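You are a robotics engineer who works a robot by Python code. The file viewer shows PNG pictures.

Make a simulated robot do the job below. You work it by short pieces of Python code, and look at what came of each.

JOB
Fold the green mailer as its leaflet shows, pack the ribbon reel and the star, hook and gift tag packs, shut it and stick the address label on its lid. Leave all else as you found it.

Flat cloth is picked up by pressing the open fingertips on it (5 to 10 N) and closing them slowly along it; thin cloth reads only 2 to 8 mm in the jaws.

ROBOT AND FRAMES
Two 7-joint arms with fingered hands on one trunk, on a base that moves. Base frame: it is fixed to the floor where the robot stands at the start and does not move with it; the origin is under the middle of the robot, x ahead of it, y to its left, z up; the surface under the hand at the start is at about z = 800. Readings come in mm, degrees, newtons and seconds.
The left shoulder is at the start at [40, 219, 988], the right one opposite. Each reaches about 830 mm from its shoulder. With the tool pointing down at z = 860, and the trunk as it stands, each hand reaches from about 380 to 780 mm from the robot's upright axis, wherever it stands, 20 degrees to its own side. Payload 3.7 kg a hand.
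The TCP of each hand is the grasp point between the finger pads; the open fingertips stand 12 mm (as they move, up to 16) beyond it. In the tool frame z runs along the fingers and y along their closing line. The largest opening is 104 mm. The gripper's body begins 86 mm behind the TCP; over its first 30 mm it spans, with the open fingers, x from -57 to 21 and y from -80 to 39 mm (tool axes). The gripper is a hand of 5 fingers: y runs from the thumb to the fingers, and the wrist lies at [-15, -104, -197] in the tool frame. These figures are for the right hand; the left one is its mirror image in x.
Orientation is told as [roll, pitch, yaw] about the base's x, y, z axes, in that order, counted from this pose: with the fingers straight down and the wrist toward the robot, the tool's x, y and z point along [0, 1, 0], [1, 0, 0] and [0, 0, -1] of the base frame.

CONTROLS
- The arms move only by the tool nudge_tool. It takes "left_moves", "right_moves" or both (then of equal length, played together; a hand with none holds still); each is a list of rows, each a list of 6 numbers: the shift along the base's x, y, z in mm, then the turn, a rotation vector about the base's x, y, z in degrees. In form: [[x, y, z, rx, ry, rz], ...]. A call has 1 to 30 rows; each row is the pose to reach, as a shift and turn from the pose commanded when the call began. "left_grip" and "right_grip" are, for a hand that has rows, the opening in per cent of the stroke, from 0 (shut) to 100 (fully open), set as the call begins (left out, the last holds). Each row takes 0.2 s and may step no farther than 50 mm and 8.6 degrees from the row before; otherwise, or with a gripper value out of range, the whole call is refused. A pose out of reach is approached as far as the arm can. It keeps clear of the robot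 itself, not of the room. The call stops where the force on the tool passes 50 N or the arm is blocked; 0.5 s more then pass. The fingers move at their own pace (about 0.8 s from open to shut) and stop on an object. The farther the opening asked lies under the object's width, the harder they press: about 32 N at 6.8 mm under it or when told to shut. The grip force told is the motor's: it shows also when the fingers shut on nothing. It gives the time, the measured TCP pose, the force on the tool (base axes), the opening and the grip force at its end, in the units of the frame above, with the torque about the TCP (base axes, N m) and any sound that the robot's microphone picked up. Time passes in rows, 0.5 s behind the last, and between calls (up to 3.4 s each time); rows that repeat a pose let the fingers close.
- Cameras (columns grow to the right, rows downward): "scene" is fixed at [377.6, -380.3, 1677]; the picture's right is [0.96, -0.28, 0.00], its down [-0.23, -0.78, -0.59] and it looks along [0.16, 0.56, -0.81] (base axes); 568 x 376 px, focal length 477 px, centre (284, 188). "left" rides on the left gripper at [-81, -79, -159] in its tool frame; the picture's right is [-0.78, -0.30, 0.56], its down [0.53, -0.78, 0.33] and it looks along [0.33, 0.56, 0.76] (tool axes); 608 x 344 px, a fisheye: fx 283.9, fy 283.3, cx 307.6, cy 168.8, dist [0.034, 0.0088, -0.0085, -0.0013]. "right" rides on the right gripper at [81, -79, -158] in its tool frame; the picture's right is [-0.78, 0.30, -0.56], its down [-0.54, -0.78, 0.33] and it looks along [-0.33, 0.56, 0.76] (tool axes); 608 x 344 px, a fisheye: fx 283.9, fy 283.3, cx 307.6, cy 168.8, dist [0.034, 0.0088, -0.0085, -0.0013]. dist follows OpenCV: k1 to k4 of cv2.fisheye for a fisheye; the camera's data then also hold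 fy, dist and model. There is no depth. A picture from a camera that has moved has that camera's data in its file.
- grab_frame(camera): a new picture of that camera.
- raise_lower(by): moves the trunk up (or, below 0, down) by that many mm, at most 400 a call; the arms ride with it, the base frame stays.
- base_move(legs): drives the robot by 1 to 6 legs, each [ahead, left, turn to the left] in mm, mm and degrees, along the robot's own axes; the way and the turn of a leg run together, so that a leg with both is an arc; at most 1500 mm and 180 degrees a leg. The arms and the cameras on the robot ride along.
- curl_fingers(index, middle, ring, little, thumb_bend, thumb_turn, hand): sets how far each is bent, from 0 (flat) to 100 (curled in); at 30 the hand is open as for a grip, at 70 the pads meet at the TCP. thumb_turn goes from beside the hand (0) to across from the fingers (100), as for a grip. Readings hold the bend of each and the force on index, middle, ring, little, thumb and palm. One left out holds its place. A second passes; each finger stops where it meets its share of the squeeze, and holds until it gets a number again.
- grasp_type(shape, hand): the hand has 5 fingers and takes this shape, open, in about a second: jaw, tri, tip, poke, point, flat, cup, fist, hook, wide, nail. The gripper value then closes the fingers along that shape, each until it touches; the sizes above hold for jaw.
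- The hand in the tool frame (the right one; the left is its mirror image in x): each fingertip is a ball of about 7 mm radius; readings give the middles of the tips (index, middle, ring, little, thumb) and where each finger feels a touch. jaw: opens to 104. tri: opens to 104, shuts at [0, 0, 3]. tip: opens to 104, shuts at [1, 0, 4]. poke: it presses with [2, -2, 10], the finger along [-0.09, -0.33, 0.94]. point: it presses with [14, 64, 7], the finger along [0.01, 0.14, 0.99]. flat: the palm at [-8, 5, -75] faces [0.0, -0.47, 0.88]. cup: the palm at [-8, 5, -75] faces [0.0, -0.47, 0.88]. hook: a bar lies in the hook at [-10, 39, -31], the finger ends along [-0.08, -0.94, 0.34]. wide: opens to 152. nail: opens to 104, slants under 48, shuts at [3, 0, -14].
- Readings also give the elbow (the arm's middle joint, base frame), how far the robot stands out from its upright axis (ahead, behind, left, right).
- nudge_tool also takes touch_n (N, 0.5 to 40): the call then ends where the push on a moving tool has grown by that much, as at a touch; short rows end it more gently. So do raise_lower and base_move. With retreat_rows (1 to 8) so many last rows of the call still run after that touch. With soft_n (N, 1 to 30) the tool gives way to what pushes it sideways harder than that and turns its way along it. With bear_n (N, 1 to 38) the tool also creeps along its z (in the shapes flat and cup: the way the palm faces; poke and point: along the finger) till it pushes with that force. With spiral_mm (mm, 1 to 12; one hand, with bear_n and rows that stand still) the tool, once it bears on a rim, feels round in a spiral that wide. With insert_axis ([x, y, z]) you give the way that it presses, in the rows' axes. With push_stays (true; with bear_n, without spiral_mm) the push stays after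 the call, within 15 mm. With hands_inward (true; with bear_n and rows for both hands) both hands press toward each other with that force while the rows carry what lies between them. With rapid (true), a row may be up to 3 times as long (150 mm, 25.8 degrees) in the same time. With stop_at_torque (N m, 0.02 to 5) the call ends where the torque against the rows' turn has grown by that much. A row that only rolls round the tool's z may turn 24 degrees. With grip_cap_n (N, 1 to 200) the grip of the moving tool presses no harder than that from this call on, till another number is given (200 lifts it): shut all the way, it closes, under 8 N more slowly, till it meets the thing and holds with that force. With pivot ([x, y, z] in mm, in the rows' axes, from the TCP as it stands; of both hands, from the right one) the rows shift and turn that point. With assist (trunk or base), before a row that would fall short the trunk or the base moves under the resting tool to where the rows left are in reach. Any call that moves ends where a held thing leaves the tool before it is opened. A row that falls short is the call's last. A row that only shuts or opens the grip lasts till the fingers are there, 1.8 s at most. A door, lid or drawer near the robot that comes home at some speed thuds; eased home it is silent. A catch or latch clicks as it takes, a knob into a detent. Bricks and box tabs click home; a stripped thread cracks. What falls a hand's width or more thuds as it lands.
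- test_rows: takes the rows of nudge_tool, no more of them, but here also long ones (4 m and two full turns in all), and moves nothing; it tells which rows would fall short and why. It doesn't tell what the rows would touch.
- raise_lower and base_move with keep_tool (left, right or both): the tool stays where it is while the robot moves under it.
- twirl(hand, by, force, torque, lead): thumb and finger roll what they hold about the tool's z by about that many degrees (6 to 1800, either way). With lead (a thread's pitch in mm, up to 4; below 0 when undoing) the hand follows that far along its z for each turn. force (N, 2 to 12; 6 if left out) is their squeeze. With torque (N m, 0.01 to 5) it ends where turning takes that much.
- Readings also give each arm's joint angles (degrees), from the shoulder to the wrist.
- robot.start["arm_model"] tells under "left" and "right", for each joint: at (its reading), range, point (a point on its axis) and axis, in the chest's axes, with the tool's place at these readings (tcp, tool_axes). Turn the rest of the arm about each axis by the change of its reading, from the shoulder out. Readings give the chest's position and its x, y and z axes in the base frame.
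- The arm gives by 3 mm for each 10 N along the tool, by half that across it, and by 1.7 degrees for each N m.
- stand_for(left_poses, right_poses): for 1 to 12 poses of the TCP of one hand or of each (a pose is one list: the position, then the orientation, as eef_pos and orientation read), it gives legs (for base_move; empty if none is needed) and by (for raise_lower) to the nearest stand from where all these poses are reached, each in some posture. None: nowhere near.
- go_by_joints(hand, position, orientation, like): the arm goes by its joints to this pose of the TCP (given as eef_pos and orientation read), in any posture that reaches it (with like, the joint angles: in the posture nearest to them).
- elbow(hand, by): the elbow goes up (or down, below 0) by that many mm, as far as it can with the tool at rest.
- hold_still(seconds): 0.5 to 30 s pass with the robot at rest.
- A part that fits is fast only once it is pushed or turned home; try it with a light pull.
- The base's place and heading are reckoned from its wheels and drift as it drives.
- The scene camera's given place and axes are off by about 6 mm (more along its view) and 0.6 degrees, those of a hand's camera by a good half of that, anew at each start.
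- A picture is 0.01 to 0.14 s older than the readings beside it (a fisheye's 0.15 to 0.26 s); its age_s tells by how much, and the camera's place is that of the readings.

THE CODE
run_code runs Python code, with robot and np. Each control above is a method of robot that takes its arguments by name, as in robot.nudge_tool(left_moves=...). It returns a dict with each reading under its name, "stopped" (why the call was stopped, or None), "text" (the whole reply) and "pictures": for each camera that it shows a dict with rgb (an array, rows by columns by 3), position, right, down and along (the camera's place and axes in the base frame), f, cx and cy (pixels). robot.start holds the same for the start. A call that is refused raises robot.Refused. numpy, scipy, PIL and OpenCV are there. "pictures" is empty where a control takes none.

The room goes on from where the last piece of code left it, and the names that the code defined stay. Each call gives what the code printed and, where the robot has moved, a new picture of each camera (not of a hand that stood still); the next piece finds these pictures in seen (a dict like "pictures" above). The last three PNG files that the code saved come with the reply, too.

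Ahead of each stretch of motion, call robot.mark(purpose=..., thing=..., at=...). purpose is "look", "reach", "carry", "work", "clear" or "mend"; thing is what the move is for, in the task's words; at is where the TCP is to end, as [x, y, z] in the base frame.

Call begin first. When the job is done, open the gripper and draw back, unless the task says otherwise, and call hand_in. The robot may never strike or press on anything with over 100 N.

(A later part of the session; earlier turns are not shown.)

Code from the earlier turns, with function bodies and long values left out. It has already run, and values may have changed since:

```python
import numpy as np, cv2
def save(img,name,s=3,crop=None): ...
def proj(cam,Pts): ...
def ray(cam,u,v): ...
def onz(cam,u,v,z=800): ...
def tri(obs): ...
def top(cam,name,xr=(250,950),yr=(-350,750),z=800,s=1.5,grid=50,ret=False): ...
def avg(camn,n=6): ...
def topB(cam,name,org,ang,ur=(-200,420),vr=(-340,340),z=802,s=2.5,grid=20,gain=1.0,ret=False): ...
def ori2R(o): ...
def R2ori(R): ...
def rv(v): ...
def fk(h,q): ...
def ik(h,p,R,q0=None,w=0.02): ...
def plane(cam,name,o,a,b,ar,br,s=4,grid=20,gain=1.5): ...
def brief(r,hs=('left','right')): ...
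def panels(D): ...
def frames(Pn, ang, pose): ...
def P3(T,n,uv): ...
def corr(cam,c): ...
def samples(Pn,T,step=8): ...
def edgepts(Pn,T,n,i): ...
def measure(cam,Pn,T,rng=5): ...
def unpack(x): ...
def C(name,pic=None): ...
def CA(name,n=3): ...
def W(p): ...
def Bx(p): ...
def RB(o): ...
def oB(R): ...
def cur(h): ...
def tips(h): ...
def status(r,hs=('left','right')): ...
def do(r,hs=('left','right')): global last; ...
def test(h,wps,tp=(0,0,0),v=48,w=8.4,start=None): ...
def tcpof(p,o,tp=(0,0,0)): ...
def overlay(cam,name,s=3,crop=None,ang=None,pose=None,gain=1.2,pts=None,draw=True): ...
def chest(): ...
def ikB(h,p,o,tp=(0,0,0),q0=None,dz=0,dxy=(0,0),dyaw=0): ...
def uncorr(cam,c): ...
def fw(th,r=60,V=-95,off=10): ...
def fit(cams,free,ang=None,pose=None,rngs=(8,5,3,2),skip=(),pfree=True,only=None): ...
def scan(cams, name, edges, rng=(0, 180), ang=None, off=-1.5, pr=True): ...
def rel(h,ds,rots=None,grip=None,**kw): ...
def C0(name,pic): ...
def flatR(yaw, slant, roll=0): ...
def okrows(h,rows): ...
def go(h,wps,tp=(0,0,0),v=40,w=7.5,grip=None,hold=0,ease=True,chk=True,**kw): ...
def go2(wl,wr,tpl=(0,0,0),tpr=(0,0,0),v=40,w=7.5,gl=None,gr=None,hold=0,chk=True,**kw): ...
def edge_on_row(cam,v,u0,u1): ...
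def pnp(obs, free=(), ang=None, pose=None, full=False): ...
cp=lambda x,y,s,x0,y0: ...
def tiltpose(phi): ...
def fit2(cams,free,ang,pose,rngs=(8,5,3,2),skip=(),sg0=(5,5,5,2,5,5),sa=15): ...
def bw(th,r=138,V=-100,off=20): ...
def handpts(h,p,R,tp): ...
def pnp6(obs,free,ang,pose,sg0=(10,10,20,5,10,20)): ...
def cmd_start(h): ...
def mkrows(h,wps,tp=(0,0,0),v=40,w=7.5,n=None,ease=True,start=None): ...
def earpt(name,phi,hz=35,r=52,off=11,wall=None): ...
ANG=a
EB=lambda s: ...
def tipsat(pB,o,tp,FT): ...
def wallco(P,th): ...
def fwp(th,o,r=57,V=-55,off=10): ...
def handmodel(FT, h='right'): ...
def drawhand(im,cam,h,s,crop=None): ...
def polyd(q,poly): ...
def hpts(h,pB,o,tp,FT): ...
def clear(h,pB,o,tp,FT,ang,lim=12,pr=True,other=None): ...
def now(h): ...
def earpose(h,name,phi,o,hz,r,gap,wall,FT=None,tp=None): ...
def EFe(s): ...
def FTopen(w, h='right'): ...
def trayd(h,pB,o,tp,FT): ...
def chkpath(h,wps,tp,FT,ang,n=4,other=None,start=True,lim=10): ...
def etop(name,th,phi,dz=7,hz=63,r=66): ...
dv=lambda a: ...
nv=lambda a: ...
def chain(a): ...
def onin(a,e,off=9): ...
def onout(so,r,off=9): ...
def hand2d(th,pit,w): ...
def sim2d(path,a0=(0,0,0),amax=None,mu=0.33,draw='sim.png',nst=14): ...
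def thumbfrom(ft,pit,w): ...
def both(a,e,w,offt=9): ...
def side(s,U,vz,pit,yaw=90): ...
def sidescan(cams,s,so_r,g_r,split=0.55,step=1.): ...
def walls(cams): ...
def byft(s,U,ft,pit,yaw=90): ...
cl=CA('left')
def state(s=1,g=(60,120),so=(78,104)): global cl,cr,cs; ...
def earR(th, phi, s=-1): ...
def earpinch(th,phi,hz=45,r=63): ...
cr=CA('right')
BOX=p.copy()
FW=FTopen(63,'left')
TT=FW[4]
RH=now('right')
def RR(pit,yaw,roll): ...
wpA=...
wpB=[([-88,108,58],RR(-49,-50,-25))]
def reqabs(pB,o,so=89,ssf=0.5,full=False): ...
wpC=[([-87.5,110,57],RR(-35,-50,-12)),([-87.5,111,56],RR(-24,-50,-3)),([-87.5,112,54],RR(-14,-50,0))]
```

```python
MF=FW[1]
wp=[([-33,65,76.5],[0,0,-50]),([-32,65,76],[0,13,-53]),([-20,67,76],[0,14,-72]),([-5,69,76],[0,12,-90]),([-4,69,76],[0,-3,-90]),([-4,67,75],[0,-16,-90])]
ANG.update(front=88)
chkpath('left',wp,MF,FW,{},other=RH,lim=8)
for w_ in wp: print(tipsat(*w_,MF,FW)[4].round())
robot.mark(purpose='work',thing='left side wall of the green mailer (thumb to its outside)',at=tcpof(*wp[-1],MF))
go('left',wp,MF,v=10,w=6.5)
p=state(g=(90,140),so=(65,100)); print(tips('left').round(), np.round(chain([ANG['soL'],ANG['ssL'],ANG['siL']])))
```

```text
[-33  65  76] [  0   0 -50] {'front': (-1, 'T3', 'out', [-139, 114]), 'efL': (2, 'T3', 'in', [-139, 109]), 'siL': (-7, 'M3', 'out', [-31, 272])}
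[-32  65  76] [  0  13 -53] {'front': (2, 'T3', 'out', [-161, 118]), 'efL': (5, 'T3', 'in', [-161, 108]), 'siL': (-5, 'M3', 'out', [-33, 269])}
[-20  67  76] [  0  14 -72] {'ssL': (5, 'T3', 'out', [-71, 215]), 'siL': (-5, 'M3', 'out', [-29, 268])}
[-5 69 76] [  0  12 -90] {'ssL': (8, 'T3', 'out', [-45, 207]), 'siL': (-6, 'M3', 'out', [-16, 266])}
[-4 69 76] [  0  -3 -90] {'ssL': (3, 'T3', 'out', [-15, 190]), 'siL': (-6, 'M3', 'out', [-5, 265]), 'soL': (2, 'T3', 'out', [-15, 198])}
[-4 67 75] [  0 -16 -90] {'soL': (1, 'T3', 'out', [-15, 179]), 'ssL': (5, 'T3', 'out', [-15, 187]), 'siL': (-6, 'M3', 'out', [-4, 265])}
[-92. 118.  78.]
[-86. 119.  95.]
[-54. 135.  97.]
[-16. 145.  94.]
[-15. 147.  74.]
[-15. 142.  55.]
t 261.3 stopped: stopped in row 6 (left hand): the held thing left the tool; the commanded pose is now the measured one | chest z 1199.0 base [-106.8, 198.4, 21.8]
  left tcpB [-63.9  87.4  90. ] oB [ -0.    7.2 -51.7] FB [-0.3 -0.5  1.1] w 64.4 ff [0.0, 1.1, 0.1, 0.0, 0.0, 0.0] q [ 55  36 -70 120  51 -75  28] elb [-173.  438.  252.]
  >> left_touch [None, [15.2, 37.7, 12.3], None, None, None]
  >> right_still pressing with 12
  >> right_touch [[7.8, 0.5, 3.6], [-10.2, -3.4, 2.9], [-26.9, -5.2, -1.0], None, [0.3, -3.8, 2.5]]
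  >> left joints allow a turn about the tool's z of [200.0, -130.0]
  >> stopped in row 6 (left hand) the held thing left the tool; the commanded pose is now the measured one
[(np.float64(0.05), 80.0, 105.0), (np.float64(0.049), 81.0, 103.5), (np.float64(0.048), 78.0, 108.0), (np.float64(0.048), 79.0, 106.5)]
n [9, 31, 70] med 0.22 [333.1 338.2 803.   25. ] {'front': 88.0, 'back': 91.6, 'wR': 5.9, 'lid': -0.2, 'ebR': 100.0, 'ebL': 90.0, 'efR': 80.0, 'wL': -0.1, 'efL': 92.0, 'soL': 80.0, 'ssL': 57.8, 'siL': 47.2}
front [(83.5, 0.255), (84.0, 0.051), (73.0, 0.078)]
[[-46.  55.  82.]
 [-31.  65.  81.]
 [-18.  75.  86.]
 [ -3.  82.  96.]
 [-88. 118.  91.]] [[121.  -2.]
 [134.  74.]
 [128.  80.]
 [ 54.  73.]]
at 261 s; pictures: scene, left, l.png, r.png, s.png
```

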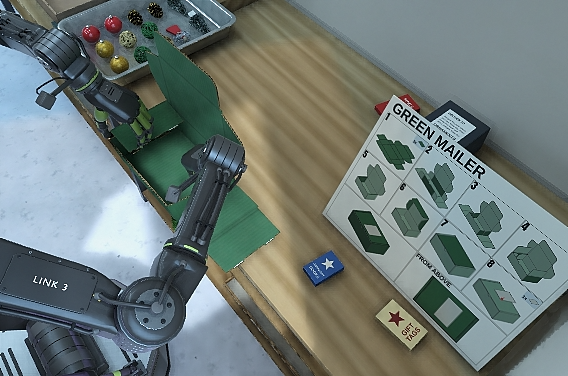

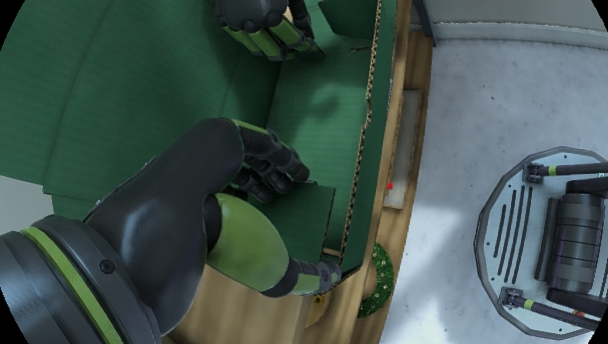

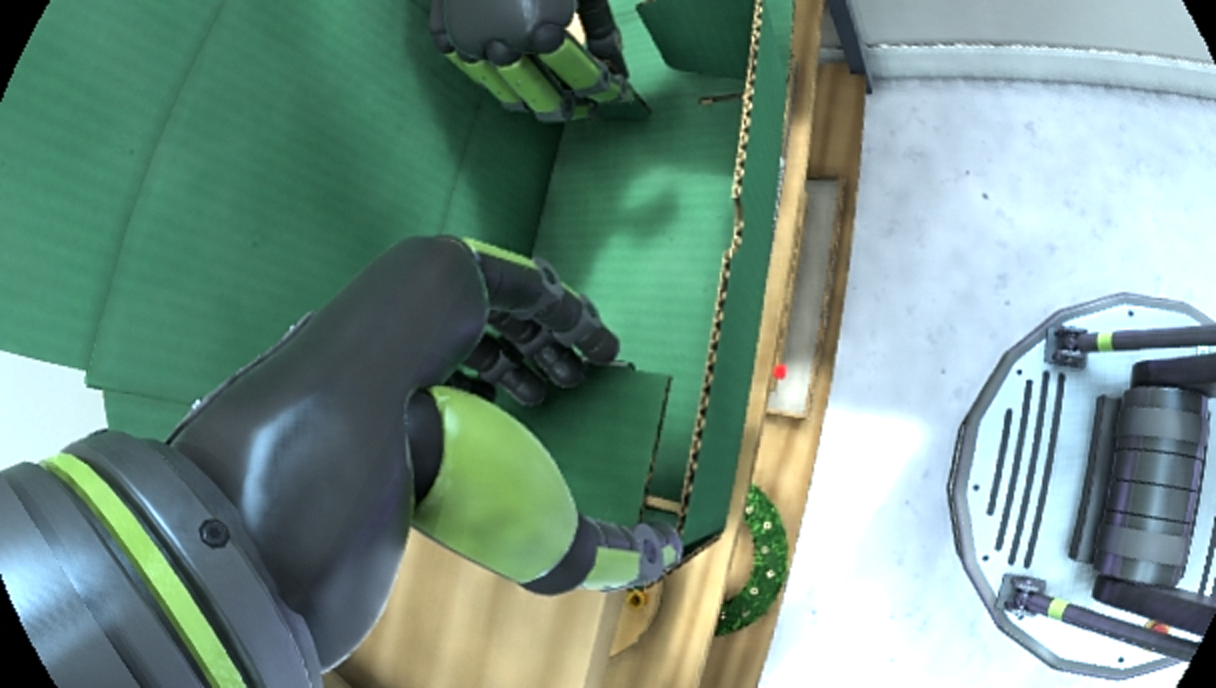

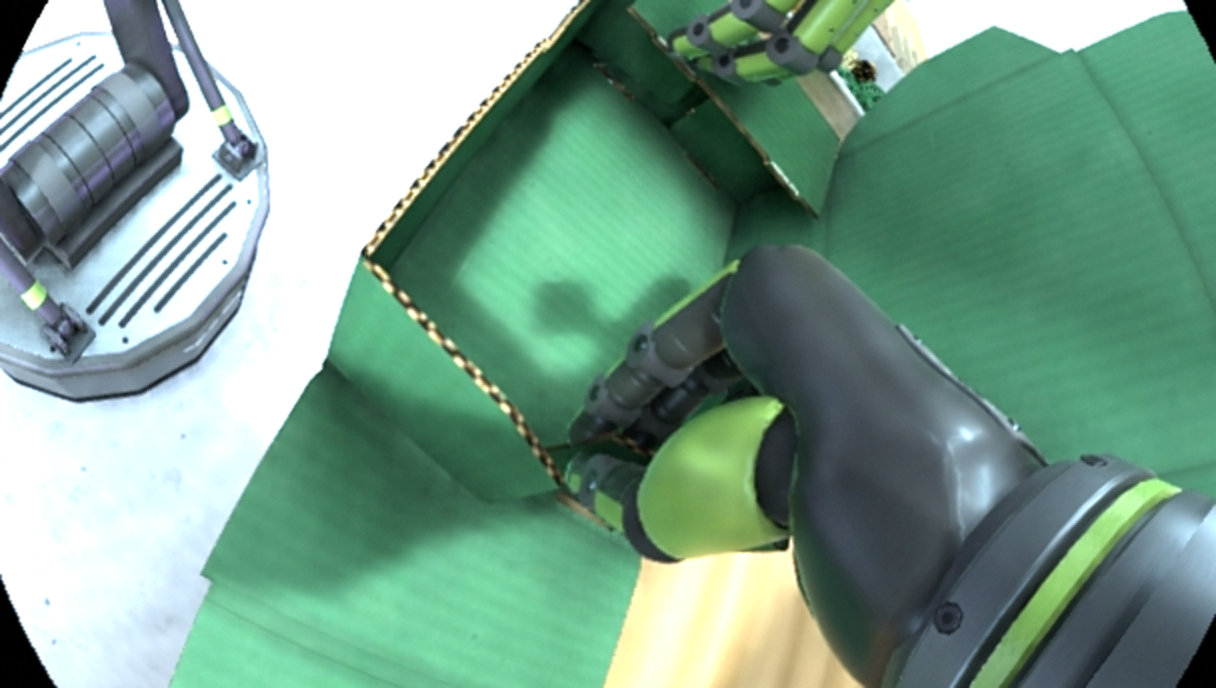

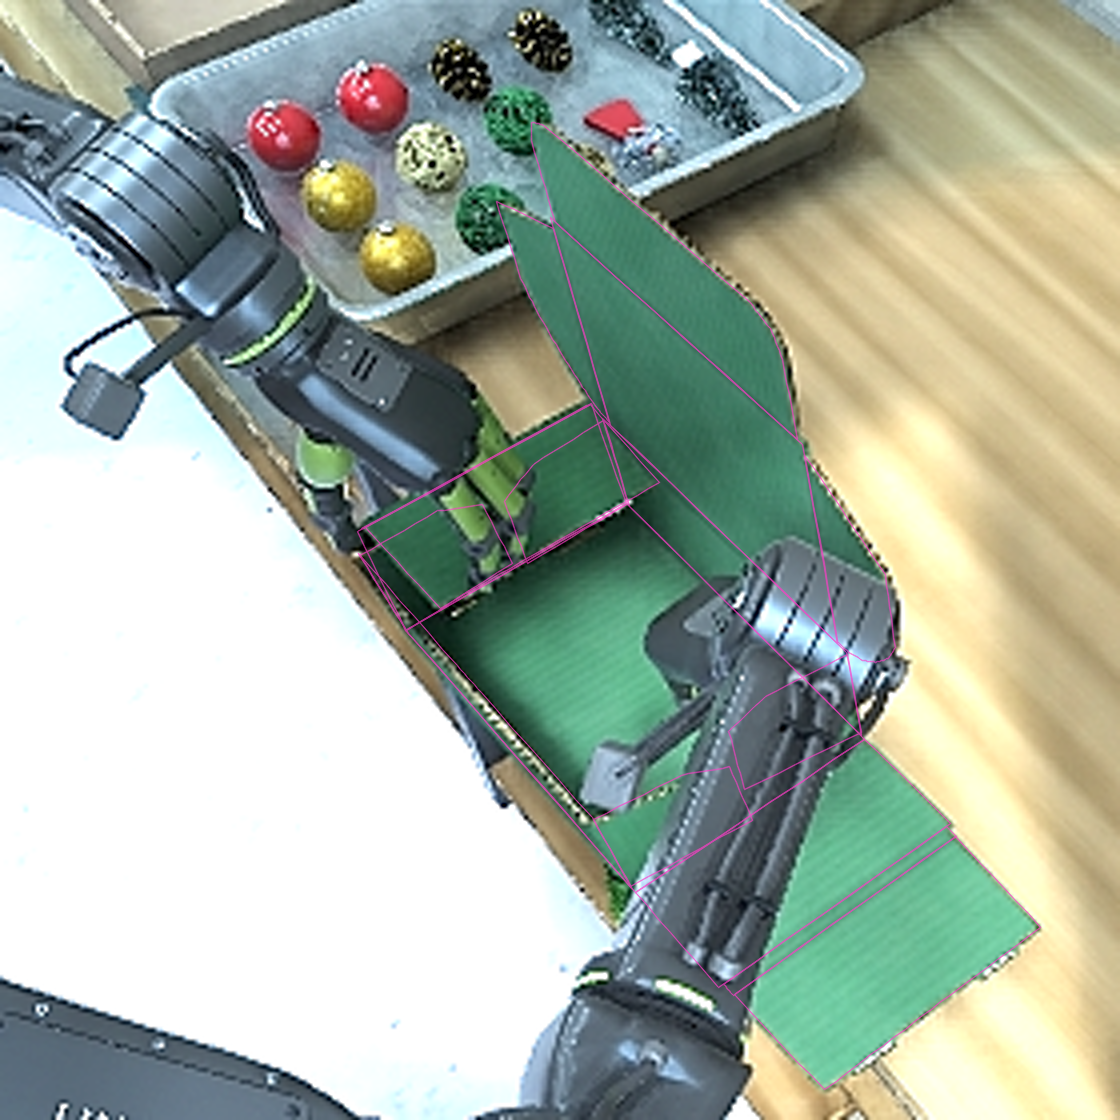

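```python
wp=[([-31,65,75],[0,14,-54]),([-20,67,74],[0,15,-72]),([-5,69,74],[0,13,-90]),([-4,70,74],[0,-3,-90]),([-4,68,73],[0,-15,-90])]
go('left',wp,MF,v=10,w=6.5)
p=state(g=(90,140),so=(65,100)); print(tips('left').round(), np.round(chain([ANG['soL'],ANG['ssL'],ANG['siL']])))
```

```text
t 264.2 stopped: None | chest z 1199.1 base [-106.8, 198.4, 21.8]
  left tcpB [-14.  107.7  70.2] oB [  0.4 -14.8 -90.3] FB [-0.7 -0.1  2.3] w 65.0 ff [0.1, 2.2, 0.1, 0.0, 0.0, 0.0] q [ 45  41 -57  96  97 -56 -54] elb [-209.  464.  230.]
  >> left_touch [None, [8.6, 39.3, 11.8], None, None, None]
  >> right_still pressing with 12
  >> right_touch [[7.0, 0.5, 2.7], [-10.0, -3.1, 4.3], [-27.0, -4.5, -1.4], None, [-0.1, -3.4, 2.4]]
  >> left joints allow a turn about the tool's z of [140.0, -130.0]
[(np.float64(0.067), 77.0, 112.5), (np.float64(0.063), 78.0, 111.0), (np.float64(0.059), 79.0, 109.5), (np.float64(0.057), 78.0, 112.5)]
n [6, 20, 66] med 0.2 [332.8 337.7 803.   25.1] {'front': 84.0, 'back': 91.3, 'wR': 5.9, 'lid': -0.2, 'ebR': 100.0, 'ebL': 90.0, 'efR': 80.0, 'wL': -0.1, 'efL': 92.0, 'soL': 77.0, 'ssL': 61.9, 'siL': 50.6}
front [(85.5, 0.064), (84.5, 0.053), (73.0, 0.078)]
[[-20.  71.  77.]
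 [ -2.  69.  76.]
 [ 14.  70.  81.]
 [ 30.  71.  92.]
 [-13. 145.  57.]] [[121.  -2.]
 [138.  73.]
 [132.  79.]
 [ 59.  67.]]
at 264 s; pictures: scene, left, l.png, r.png, s.png
```

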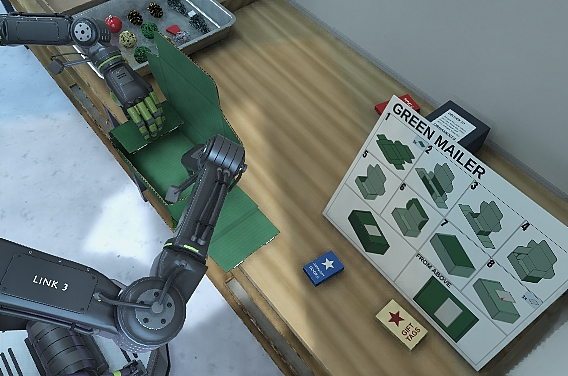

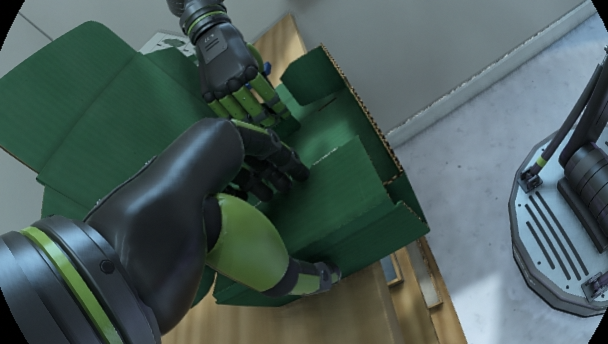

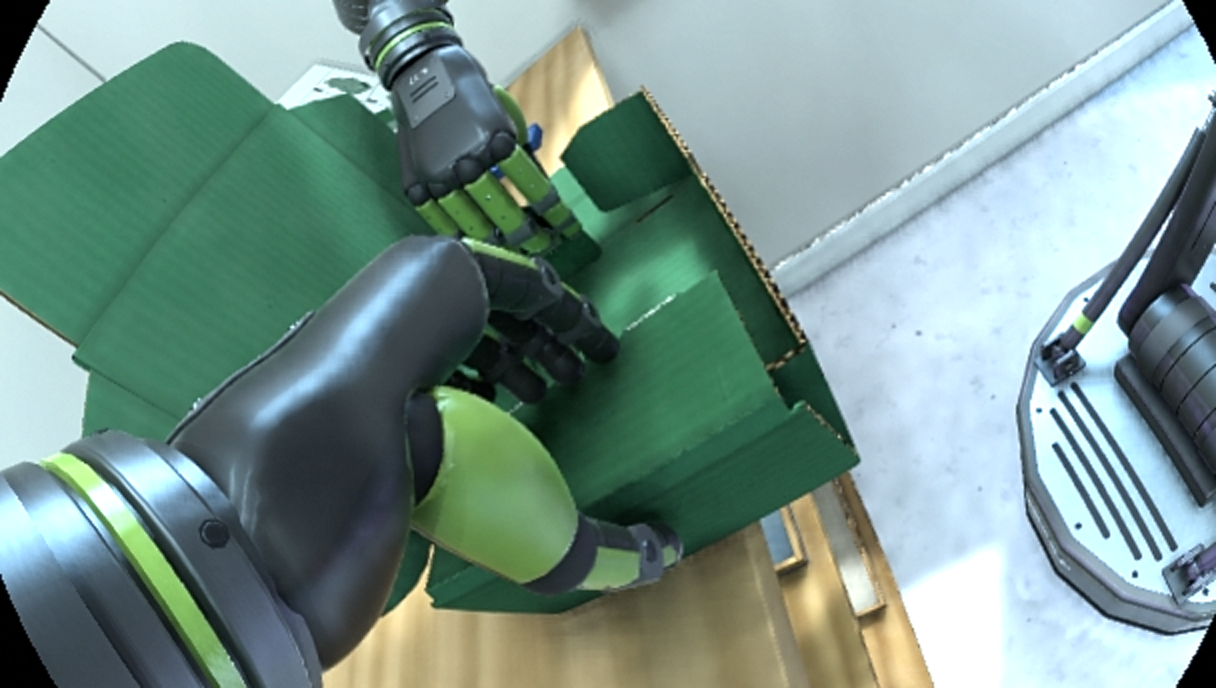

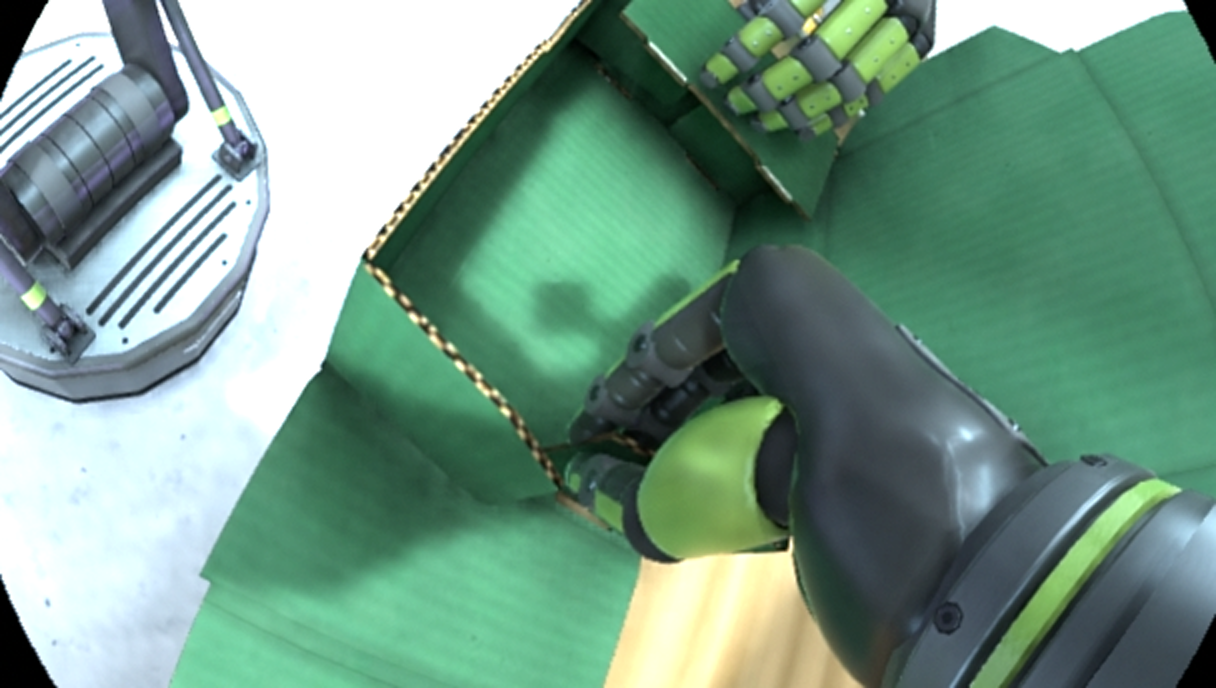

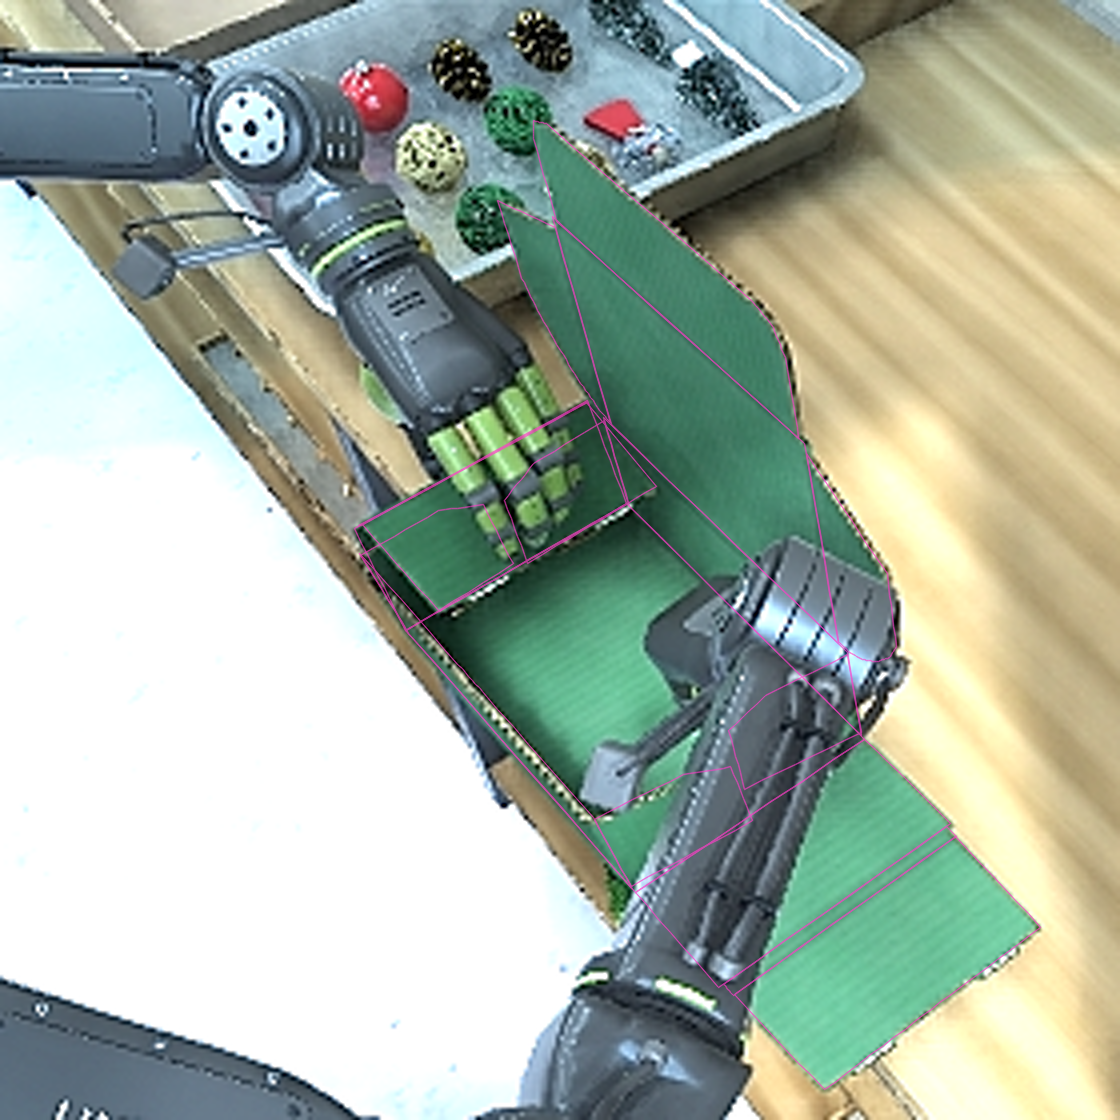

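```python
robot.mark(purpose='work',thing='left inner wall of the green mailer (roll it in till the tabs click)',at=tcpof([-13,117,42],[0,0,-90]))
go('left',[([-13,108,62],[0,-9,-90]),([-13,111,50],[0,-2,-90])],v=6,w=4,grip=29,grip_cap_n=20)
p=state(g=(120,170),so=(70,100)); print(tips('left').round(), np.round(chain([ANG['soL'],ANG['ssL'],ANG['siL']])))
```

```text
t 265.5 stopped: None | chest z 1201.6 base [-106.8, 198.4, 21.8]
  left tcpB [-13.9 104.9  57.5] oB [  0.   -3.2 -90.3] FB [-0.9 -3.9 14.5] w 53.5 ff [4.5, 6.8, 2.6, 0.1, 0.0, 0.0] q [ 52  38 -65  96  87 -61 -43] elb [-184.  450.  243.]
  >> left_touch [[-9.2, 32.0, 9.8], [10.0, 34.9, 11.2], [31.0, 29.7, 8.4], None, None]
  >> right_still pressing with 12
  >> right_touch [[8.4, 0.7, 3.5], [-9.9, -3.1, 4.3], [-26.2, -5.3, -0.9], None, [-0.3, -3.8, 1.8]]
  >> left joints allow a turn about the tool's z of [150.0, -120.0]
[(np.float64(0.049), 85.0, 156.0), (np.float64(0.046), 87.0, 156.0), (np.float64(0.044), 84.0, 156.0), (np.float64(0.044), 86.0, 156.0)]
n [17, 24, 67] med 0.19 [332.6 337.5 803.   25.1] {'front': 84.5, 'back': 91.1, 'wR': 5.9, 'lid': -0.2, 'ebR': 100.0, 'ebL': 90.0, 'efR': 80.0, 'wL': -0.1, 'efL': 92.0, 'soL': 85.0, 'ssL': 85.8, 'siL': 70.2}
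front [(87.0, 0.094), (87.0, 0.056), (86.5, 0.127)]
[[-21.  71.  56.]
 [ -3.  69.  57.]
 [ 14.  76.  59.]
 [ 27.  74.  72.]
 [-14. 137.  53.]] [[121.  -2.]
 [127.  75.]
 [119.  76.]
 [ 83.  12.]]
at 267 s; pictures: scene, left, l.png, r.png, s.png
```

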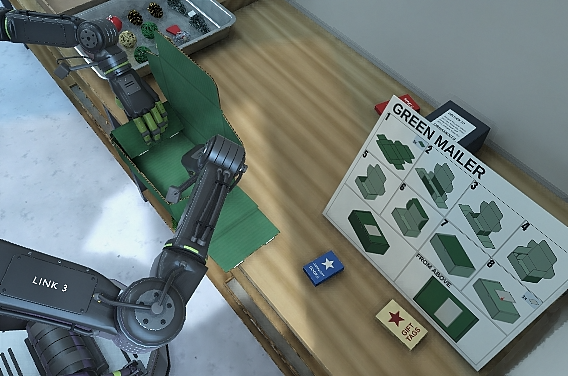

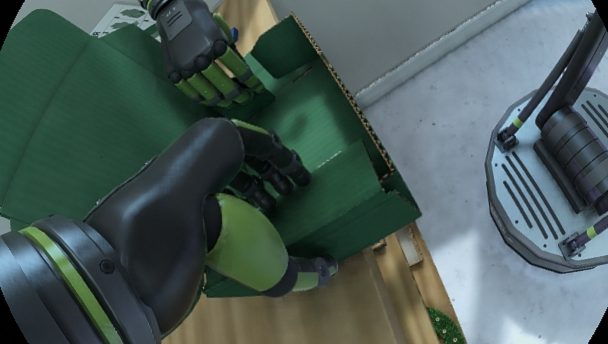

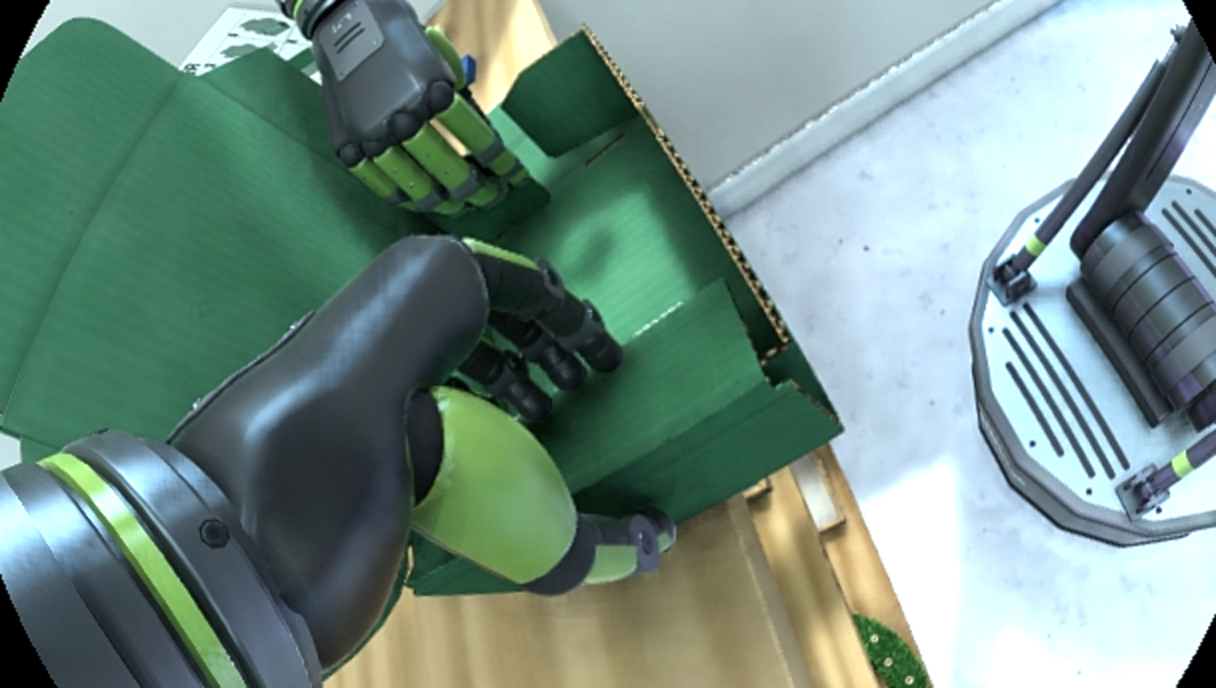

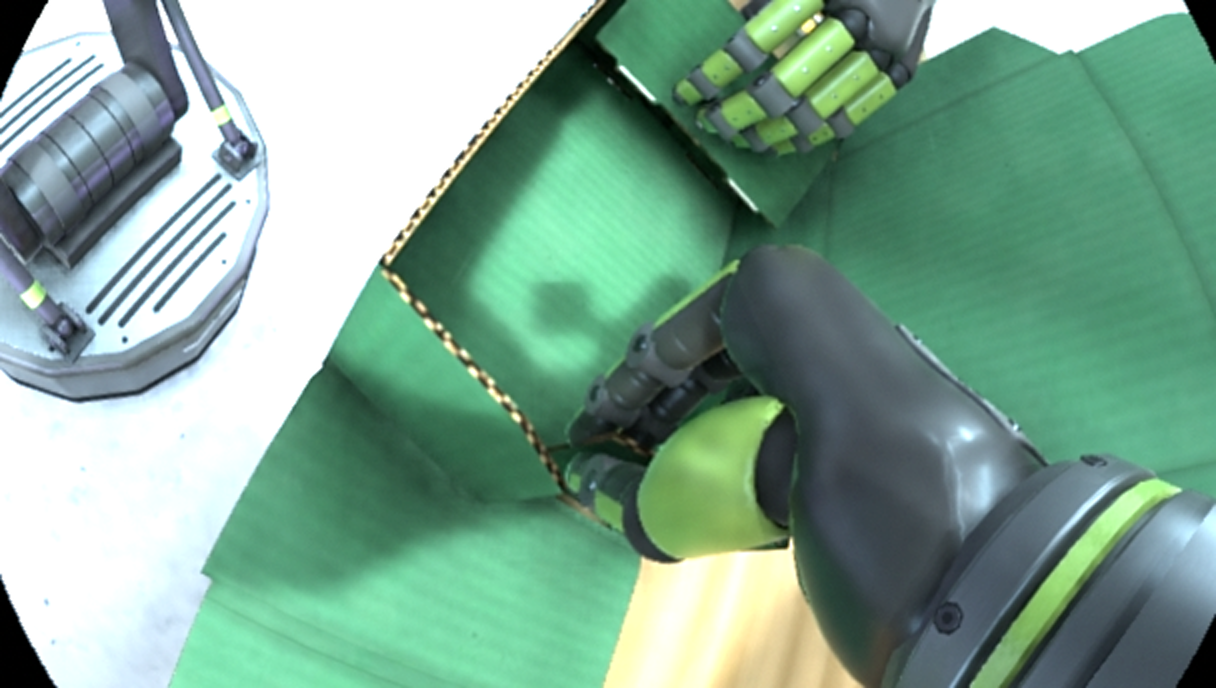

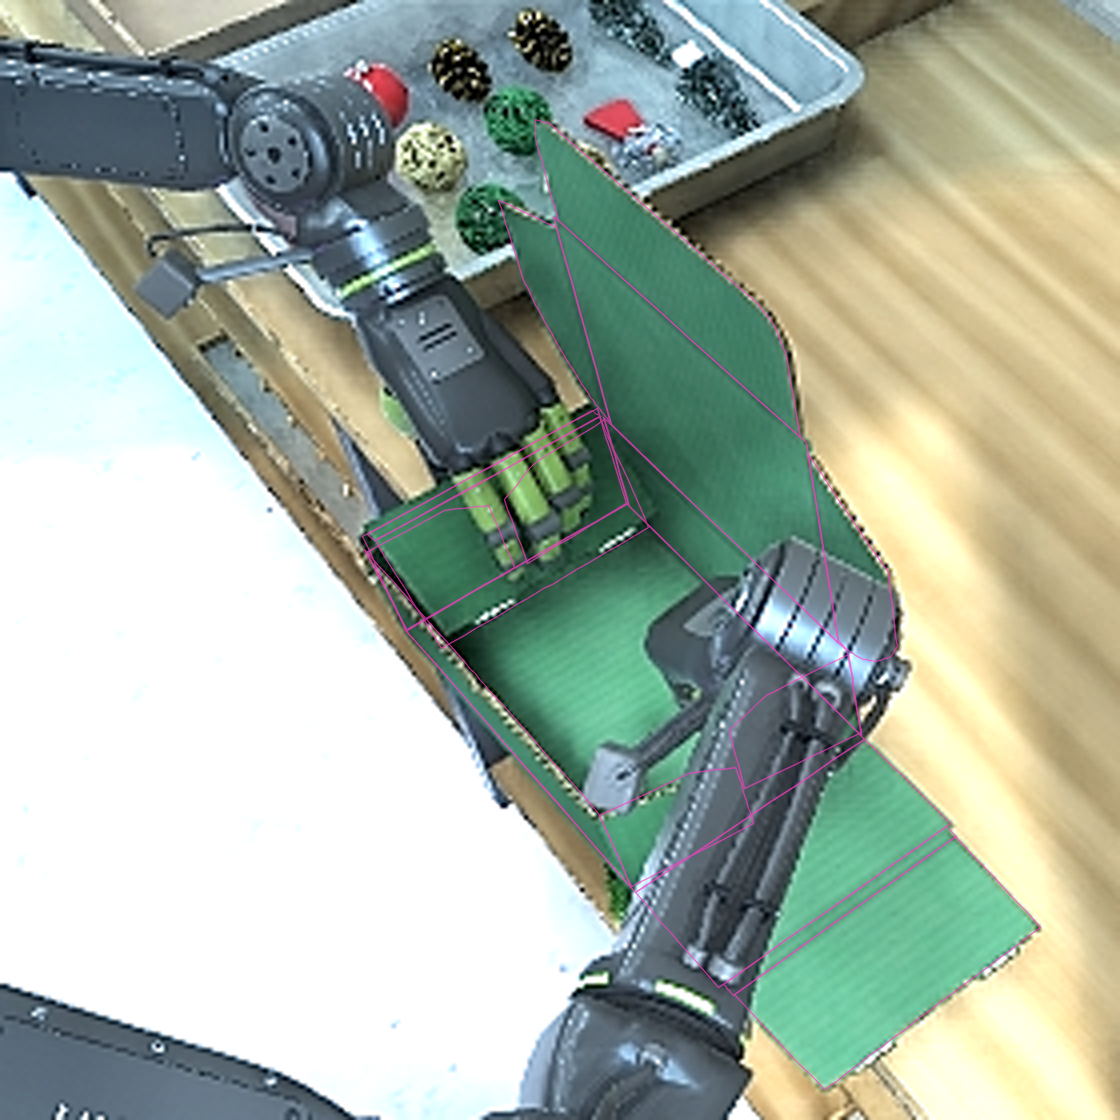

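```python
PM=np.r_[BOX[:2],801.5,BOX[3]]
A={**ANG,'soL':82,'ssL':50,'siL':78,'front':87,'efL':90}
print(np.round(chain([82,50,78])),onin((82,50,78),52,8.5))
overlay(cl,'l2.png',s=10,gain=2.6,crop=(340,130,440,230),draw=False)
overlay(cl,'l.png',s=10,gain=2.6,crop=(340,130,440,230),ang=A,pose=PM)
overlay(cr,'r.png',s=6,gain=2.2,crop=(270,0,450,130),ang=A,pose=PM)
```

```text
[[121.  -2.]
 [131.  74.]
 [126.  81.]
 [ 62.  44.]] [76.5 62.1]
at 267 s; pictures: l2.png, l.png, r.png
```

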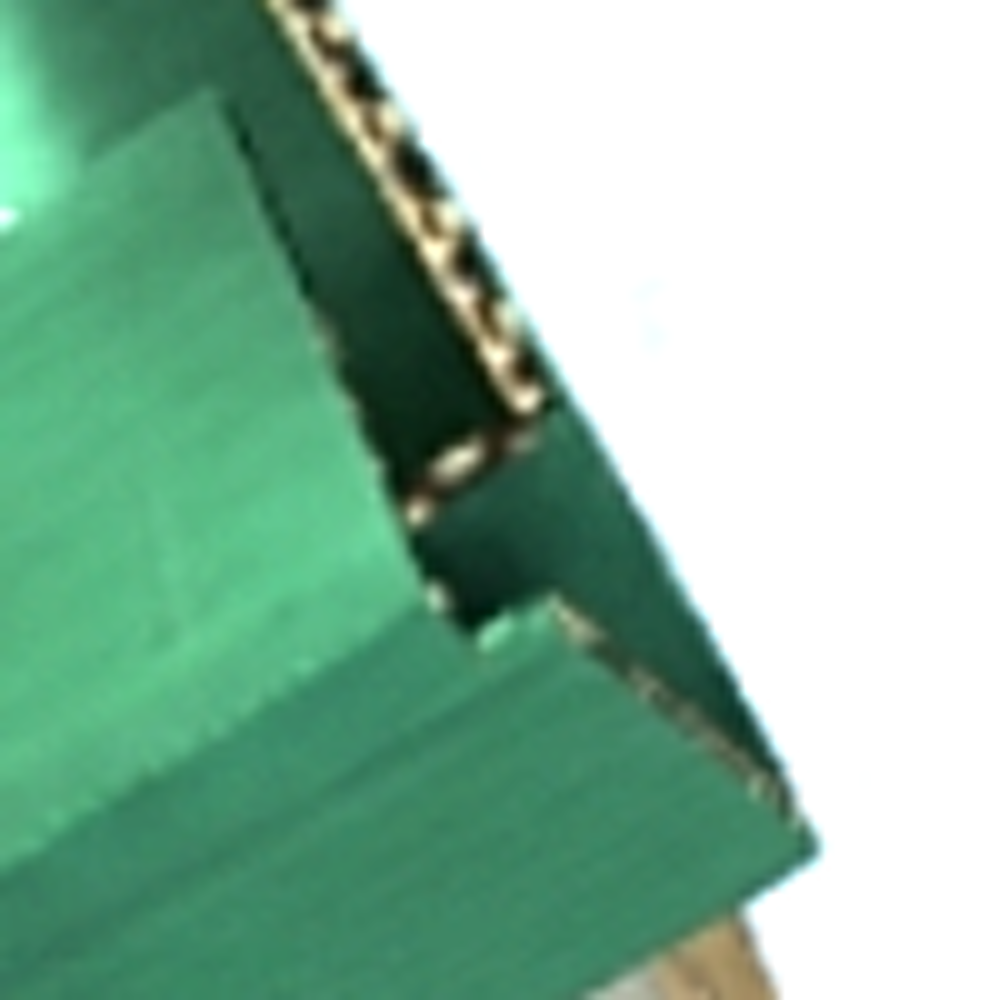

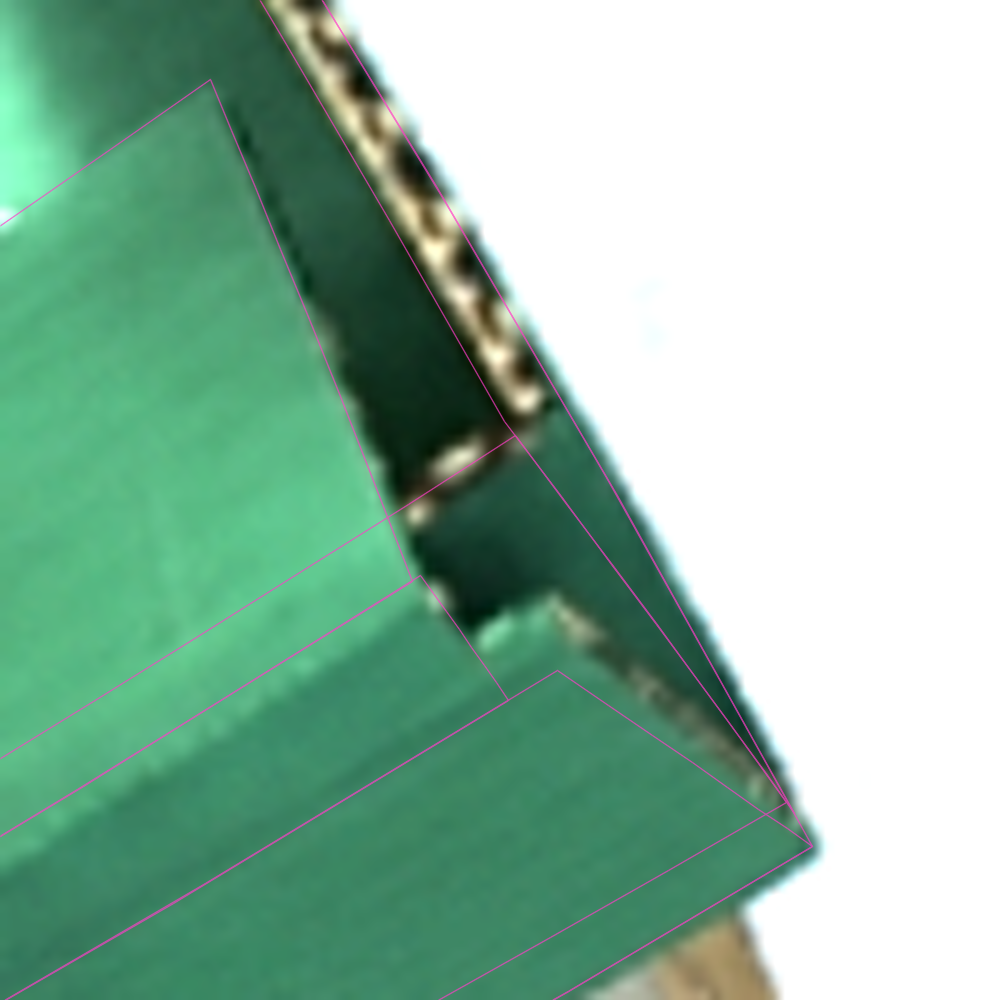

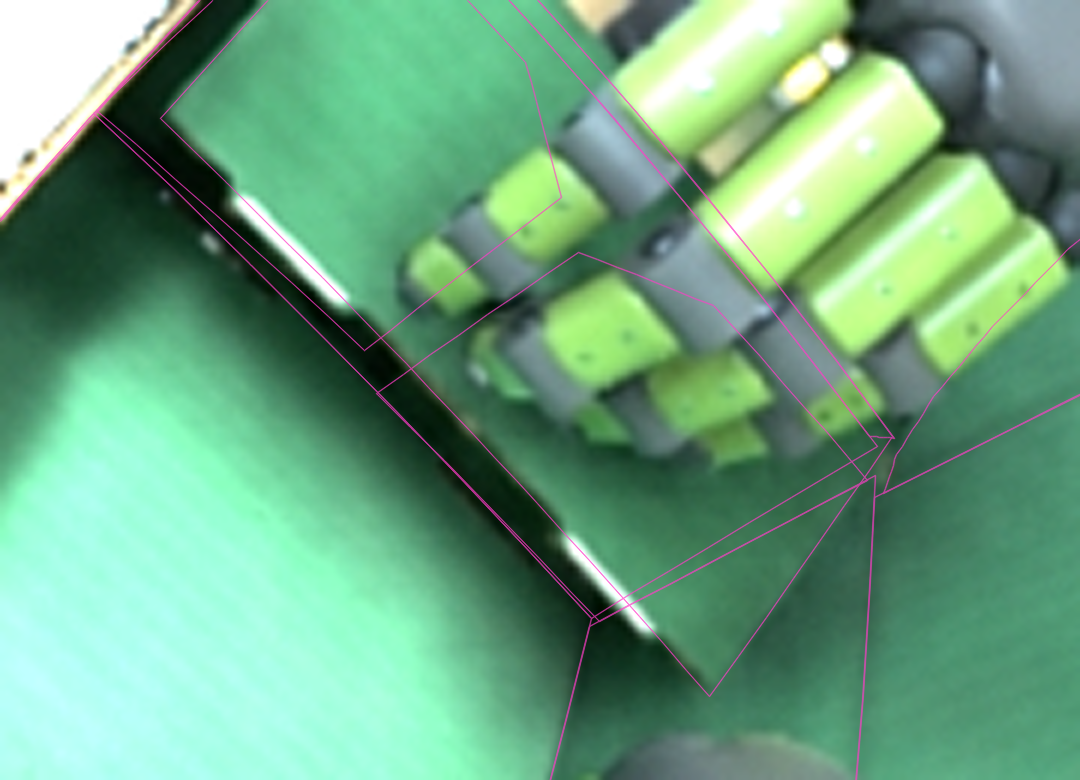

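```python
F44=FTopen(44,'left')
wp=[([-14,137,48],[0,-14,-90]),([-14,133,47],[0,-22,-90]),([-14,130,47],[0,-23,-90])]
for w_ in wp: print(tipsat(*w_,F44[4],F44)[1].round())
go('left',wp,F44[4],v=4,w=3,hold=1)
cl=CA('left'); cr=CA('right'); cs=CA('scene'); p=walls([cl,cr,cs]); print(tips('left').round())
A={**ANG,'soL':90,'ssL':45,'siL':70,'efL':90}
overlay(cl,'l2.png',s=2,gain=1.8,draw=False)
overlay(cl,'l.png',s=8,gain=2.6,crop=(330,110,450,230),ang=A,pose=PM)
overlay(cr,'r.png',s=6,gain=2.2,crop=(270,0,450,130),ang=A,pose=PM)
```

```text
[-3. 79. 61.]
[-3. 78. 68.]
[-3. 75. 69.]
t 271.2 stopped: None | chest z 1202.0 base [-106.8, 198.5, 21.8]
  left tcpB [-12.  111.1  61.5] oB [ -0.4 -21.8 -89.5] FB [-0.5  1.5  0. ] w 45.1 ff [0.0, 0.2, 0.0, 0.0, 1.9, 0.0] q [ 40  42 -54  93 106 -54 -64] elb [-227.  469.  218.]
  >> left_touch [None, None, None, None, [0.6, -25.4, 5.6]]
  >> right_still pressing with 12
  >> right_touch [[7.3, -0.1, 2.6], [-9.7, -1.8, 3.7], [-27.7, -5.1, -0.3], None, [0.4, -3.2, 1.9]]
  >> left joints allow a turn about the tool's z of [140.0, -140.0]
n [26, 25, 66] med 0.26 [333.  339.3 803.   25.1] {'front': 87.0, 'back': 91.5, 'wR': 5.9, 'lid': -0.2, 'ebR': 100.0, 'ebL': 90.0, 'efR': 80.0, 'wL': -0.1, 'efL': 92.0, 'soL': 85.0, 'ssL': 85.8, 'siL': 70.2}
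front [(86.0, 0.067), (87.0, 0.053), (86.0, 0.093)]
[[-18.  81.  69.]
 [ -1.  83.  69.]
 [ 16.  84.  72.]
 [ 29.  87.  85.]
 [-11. 139.  47.]]
at 271 s; pictures: scene, left, l2.png, l.png, r.png
```

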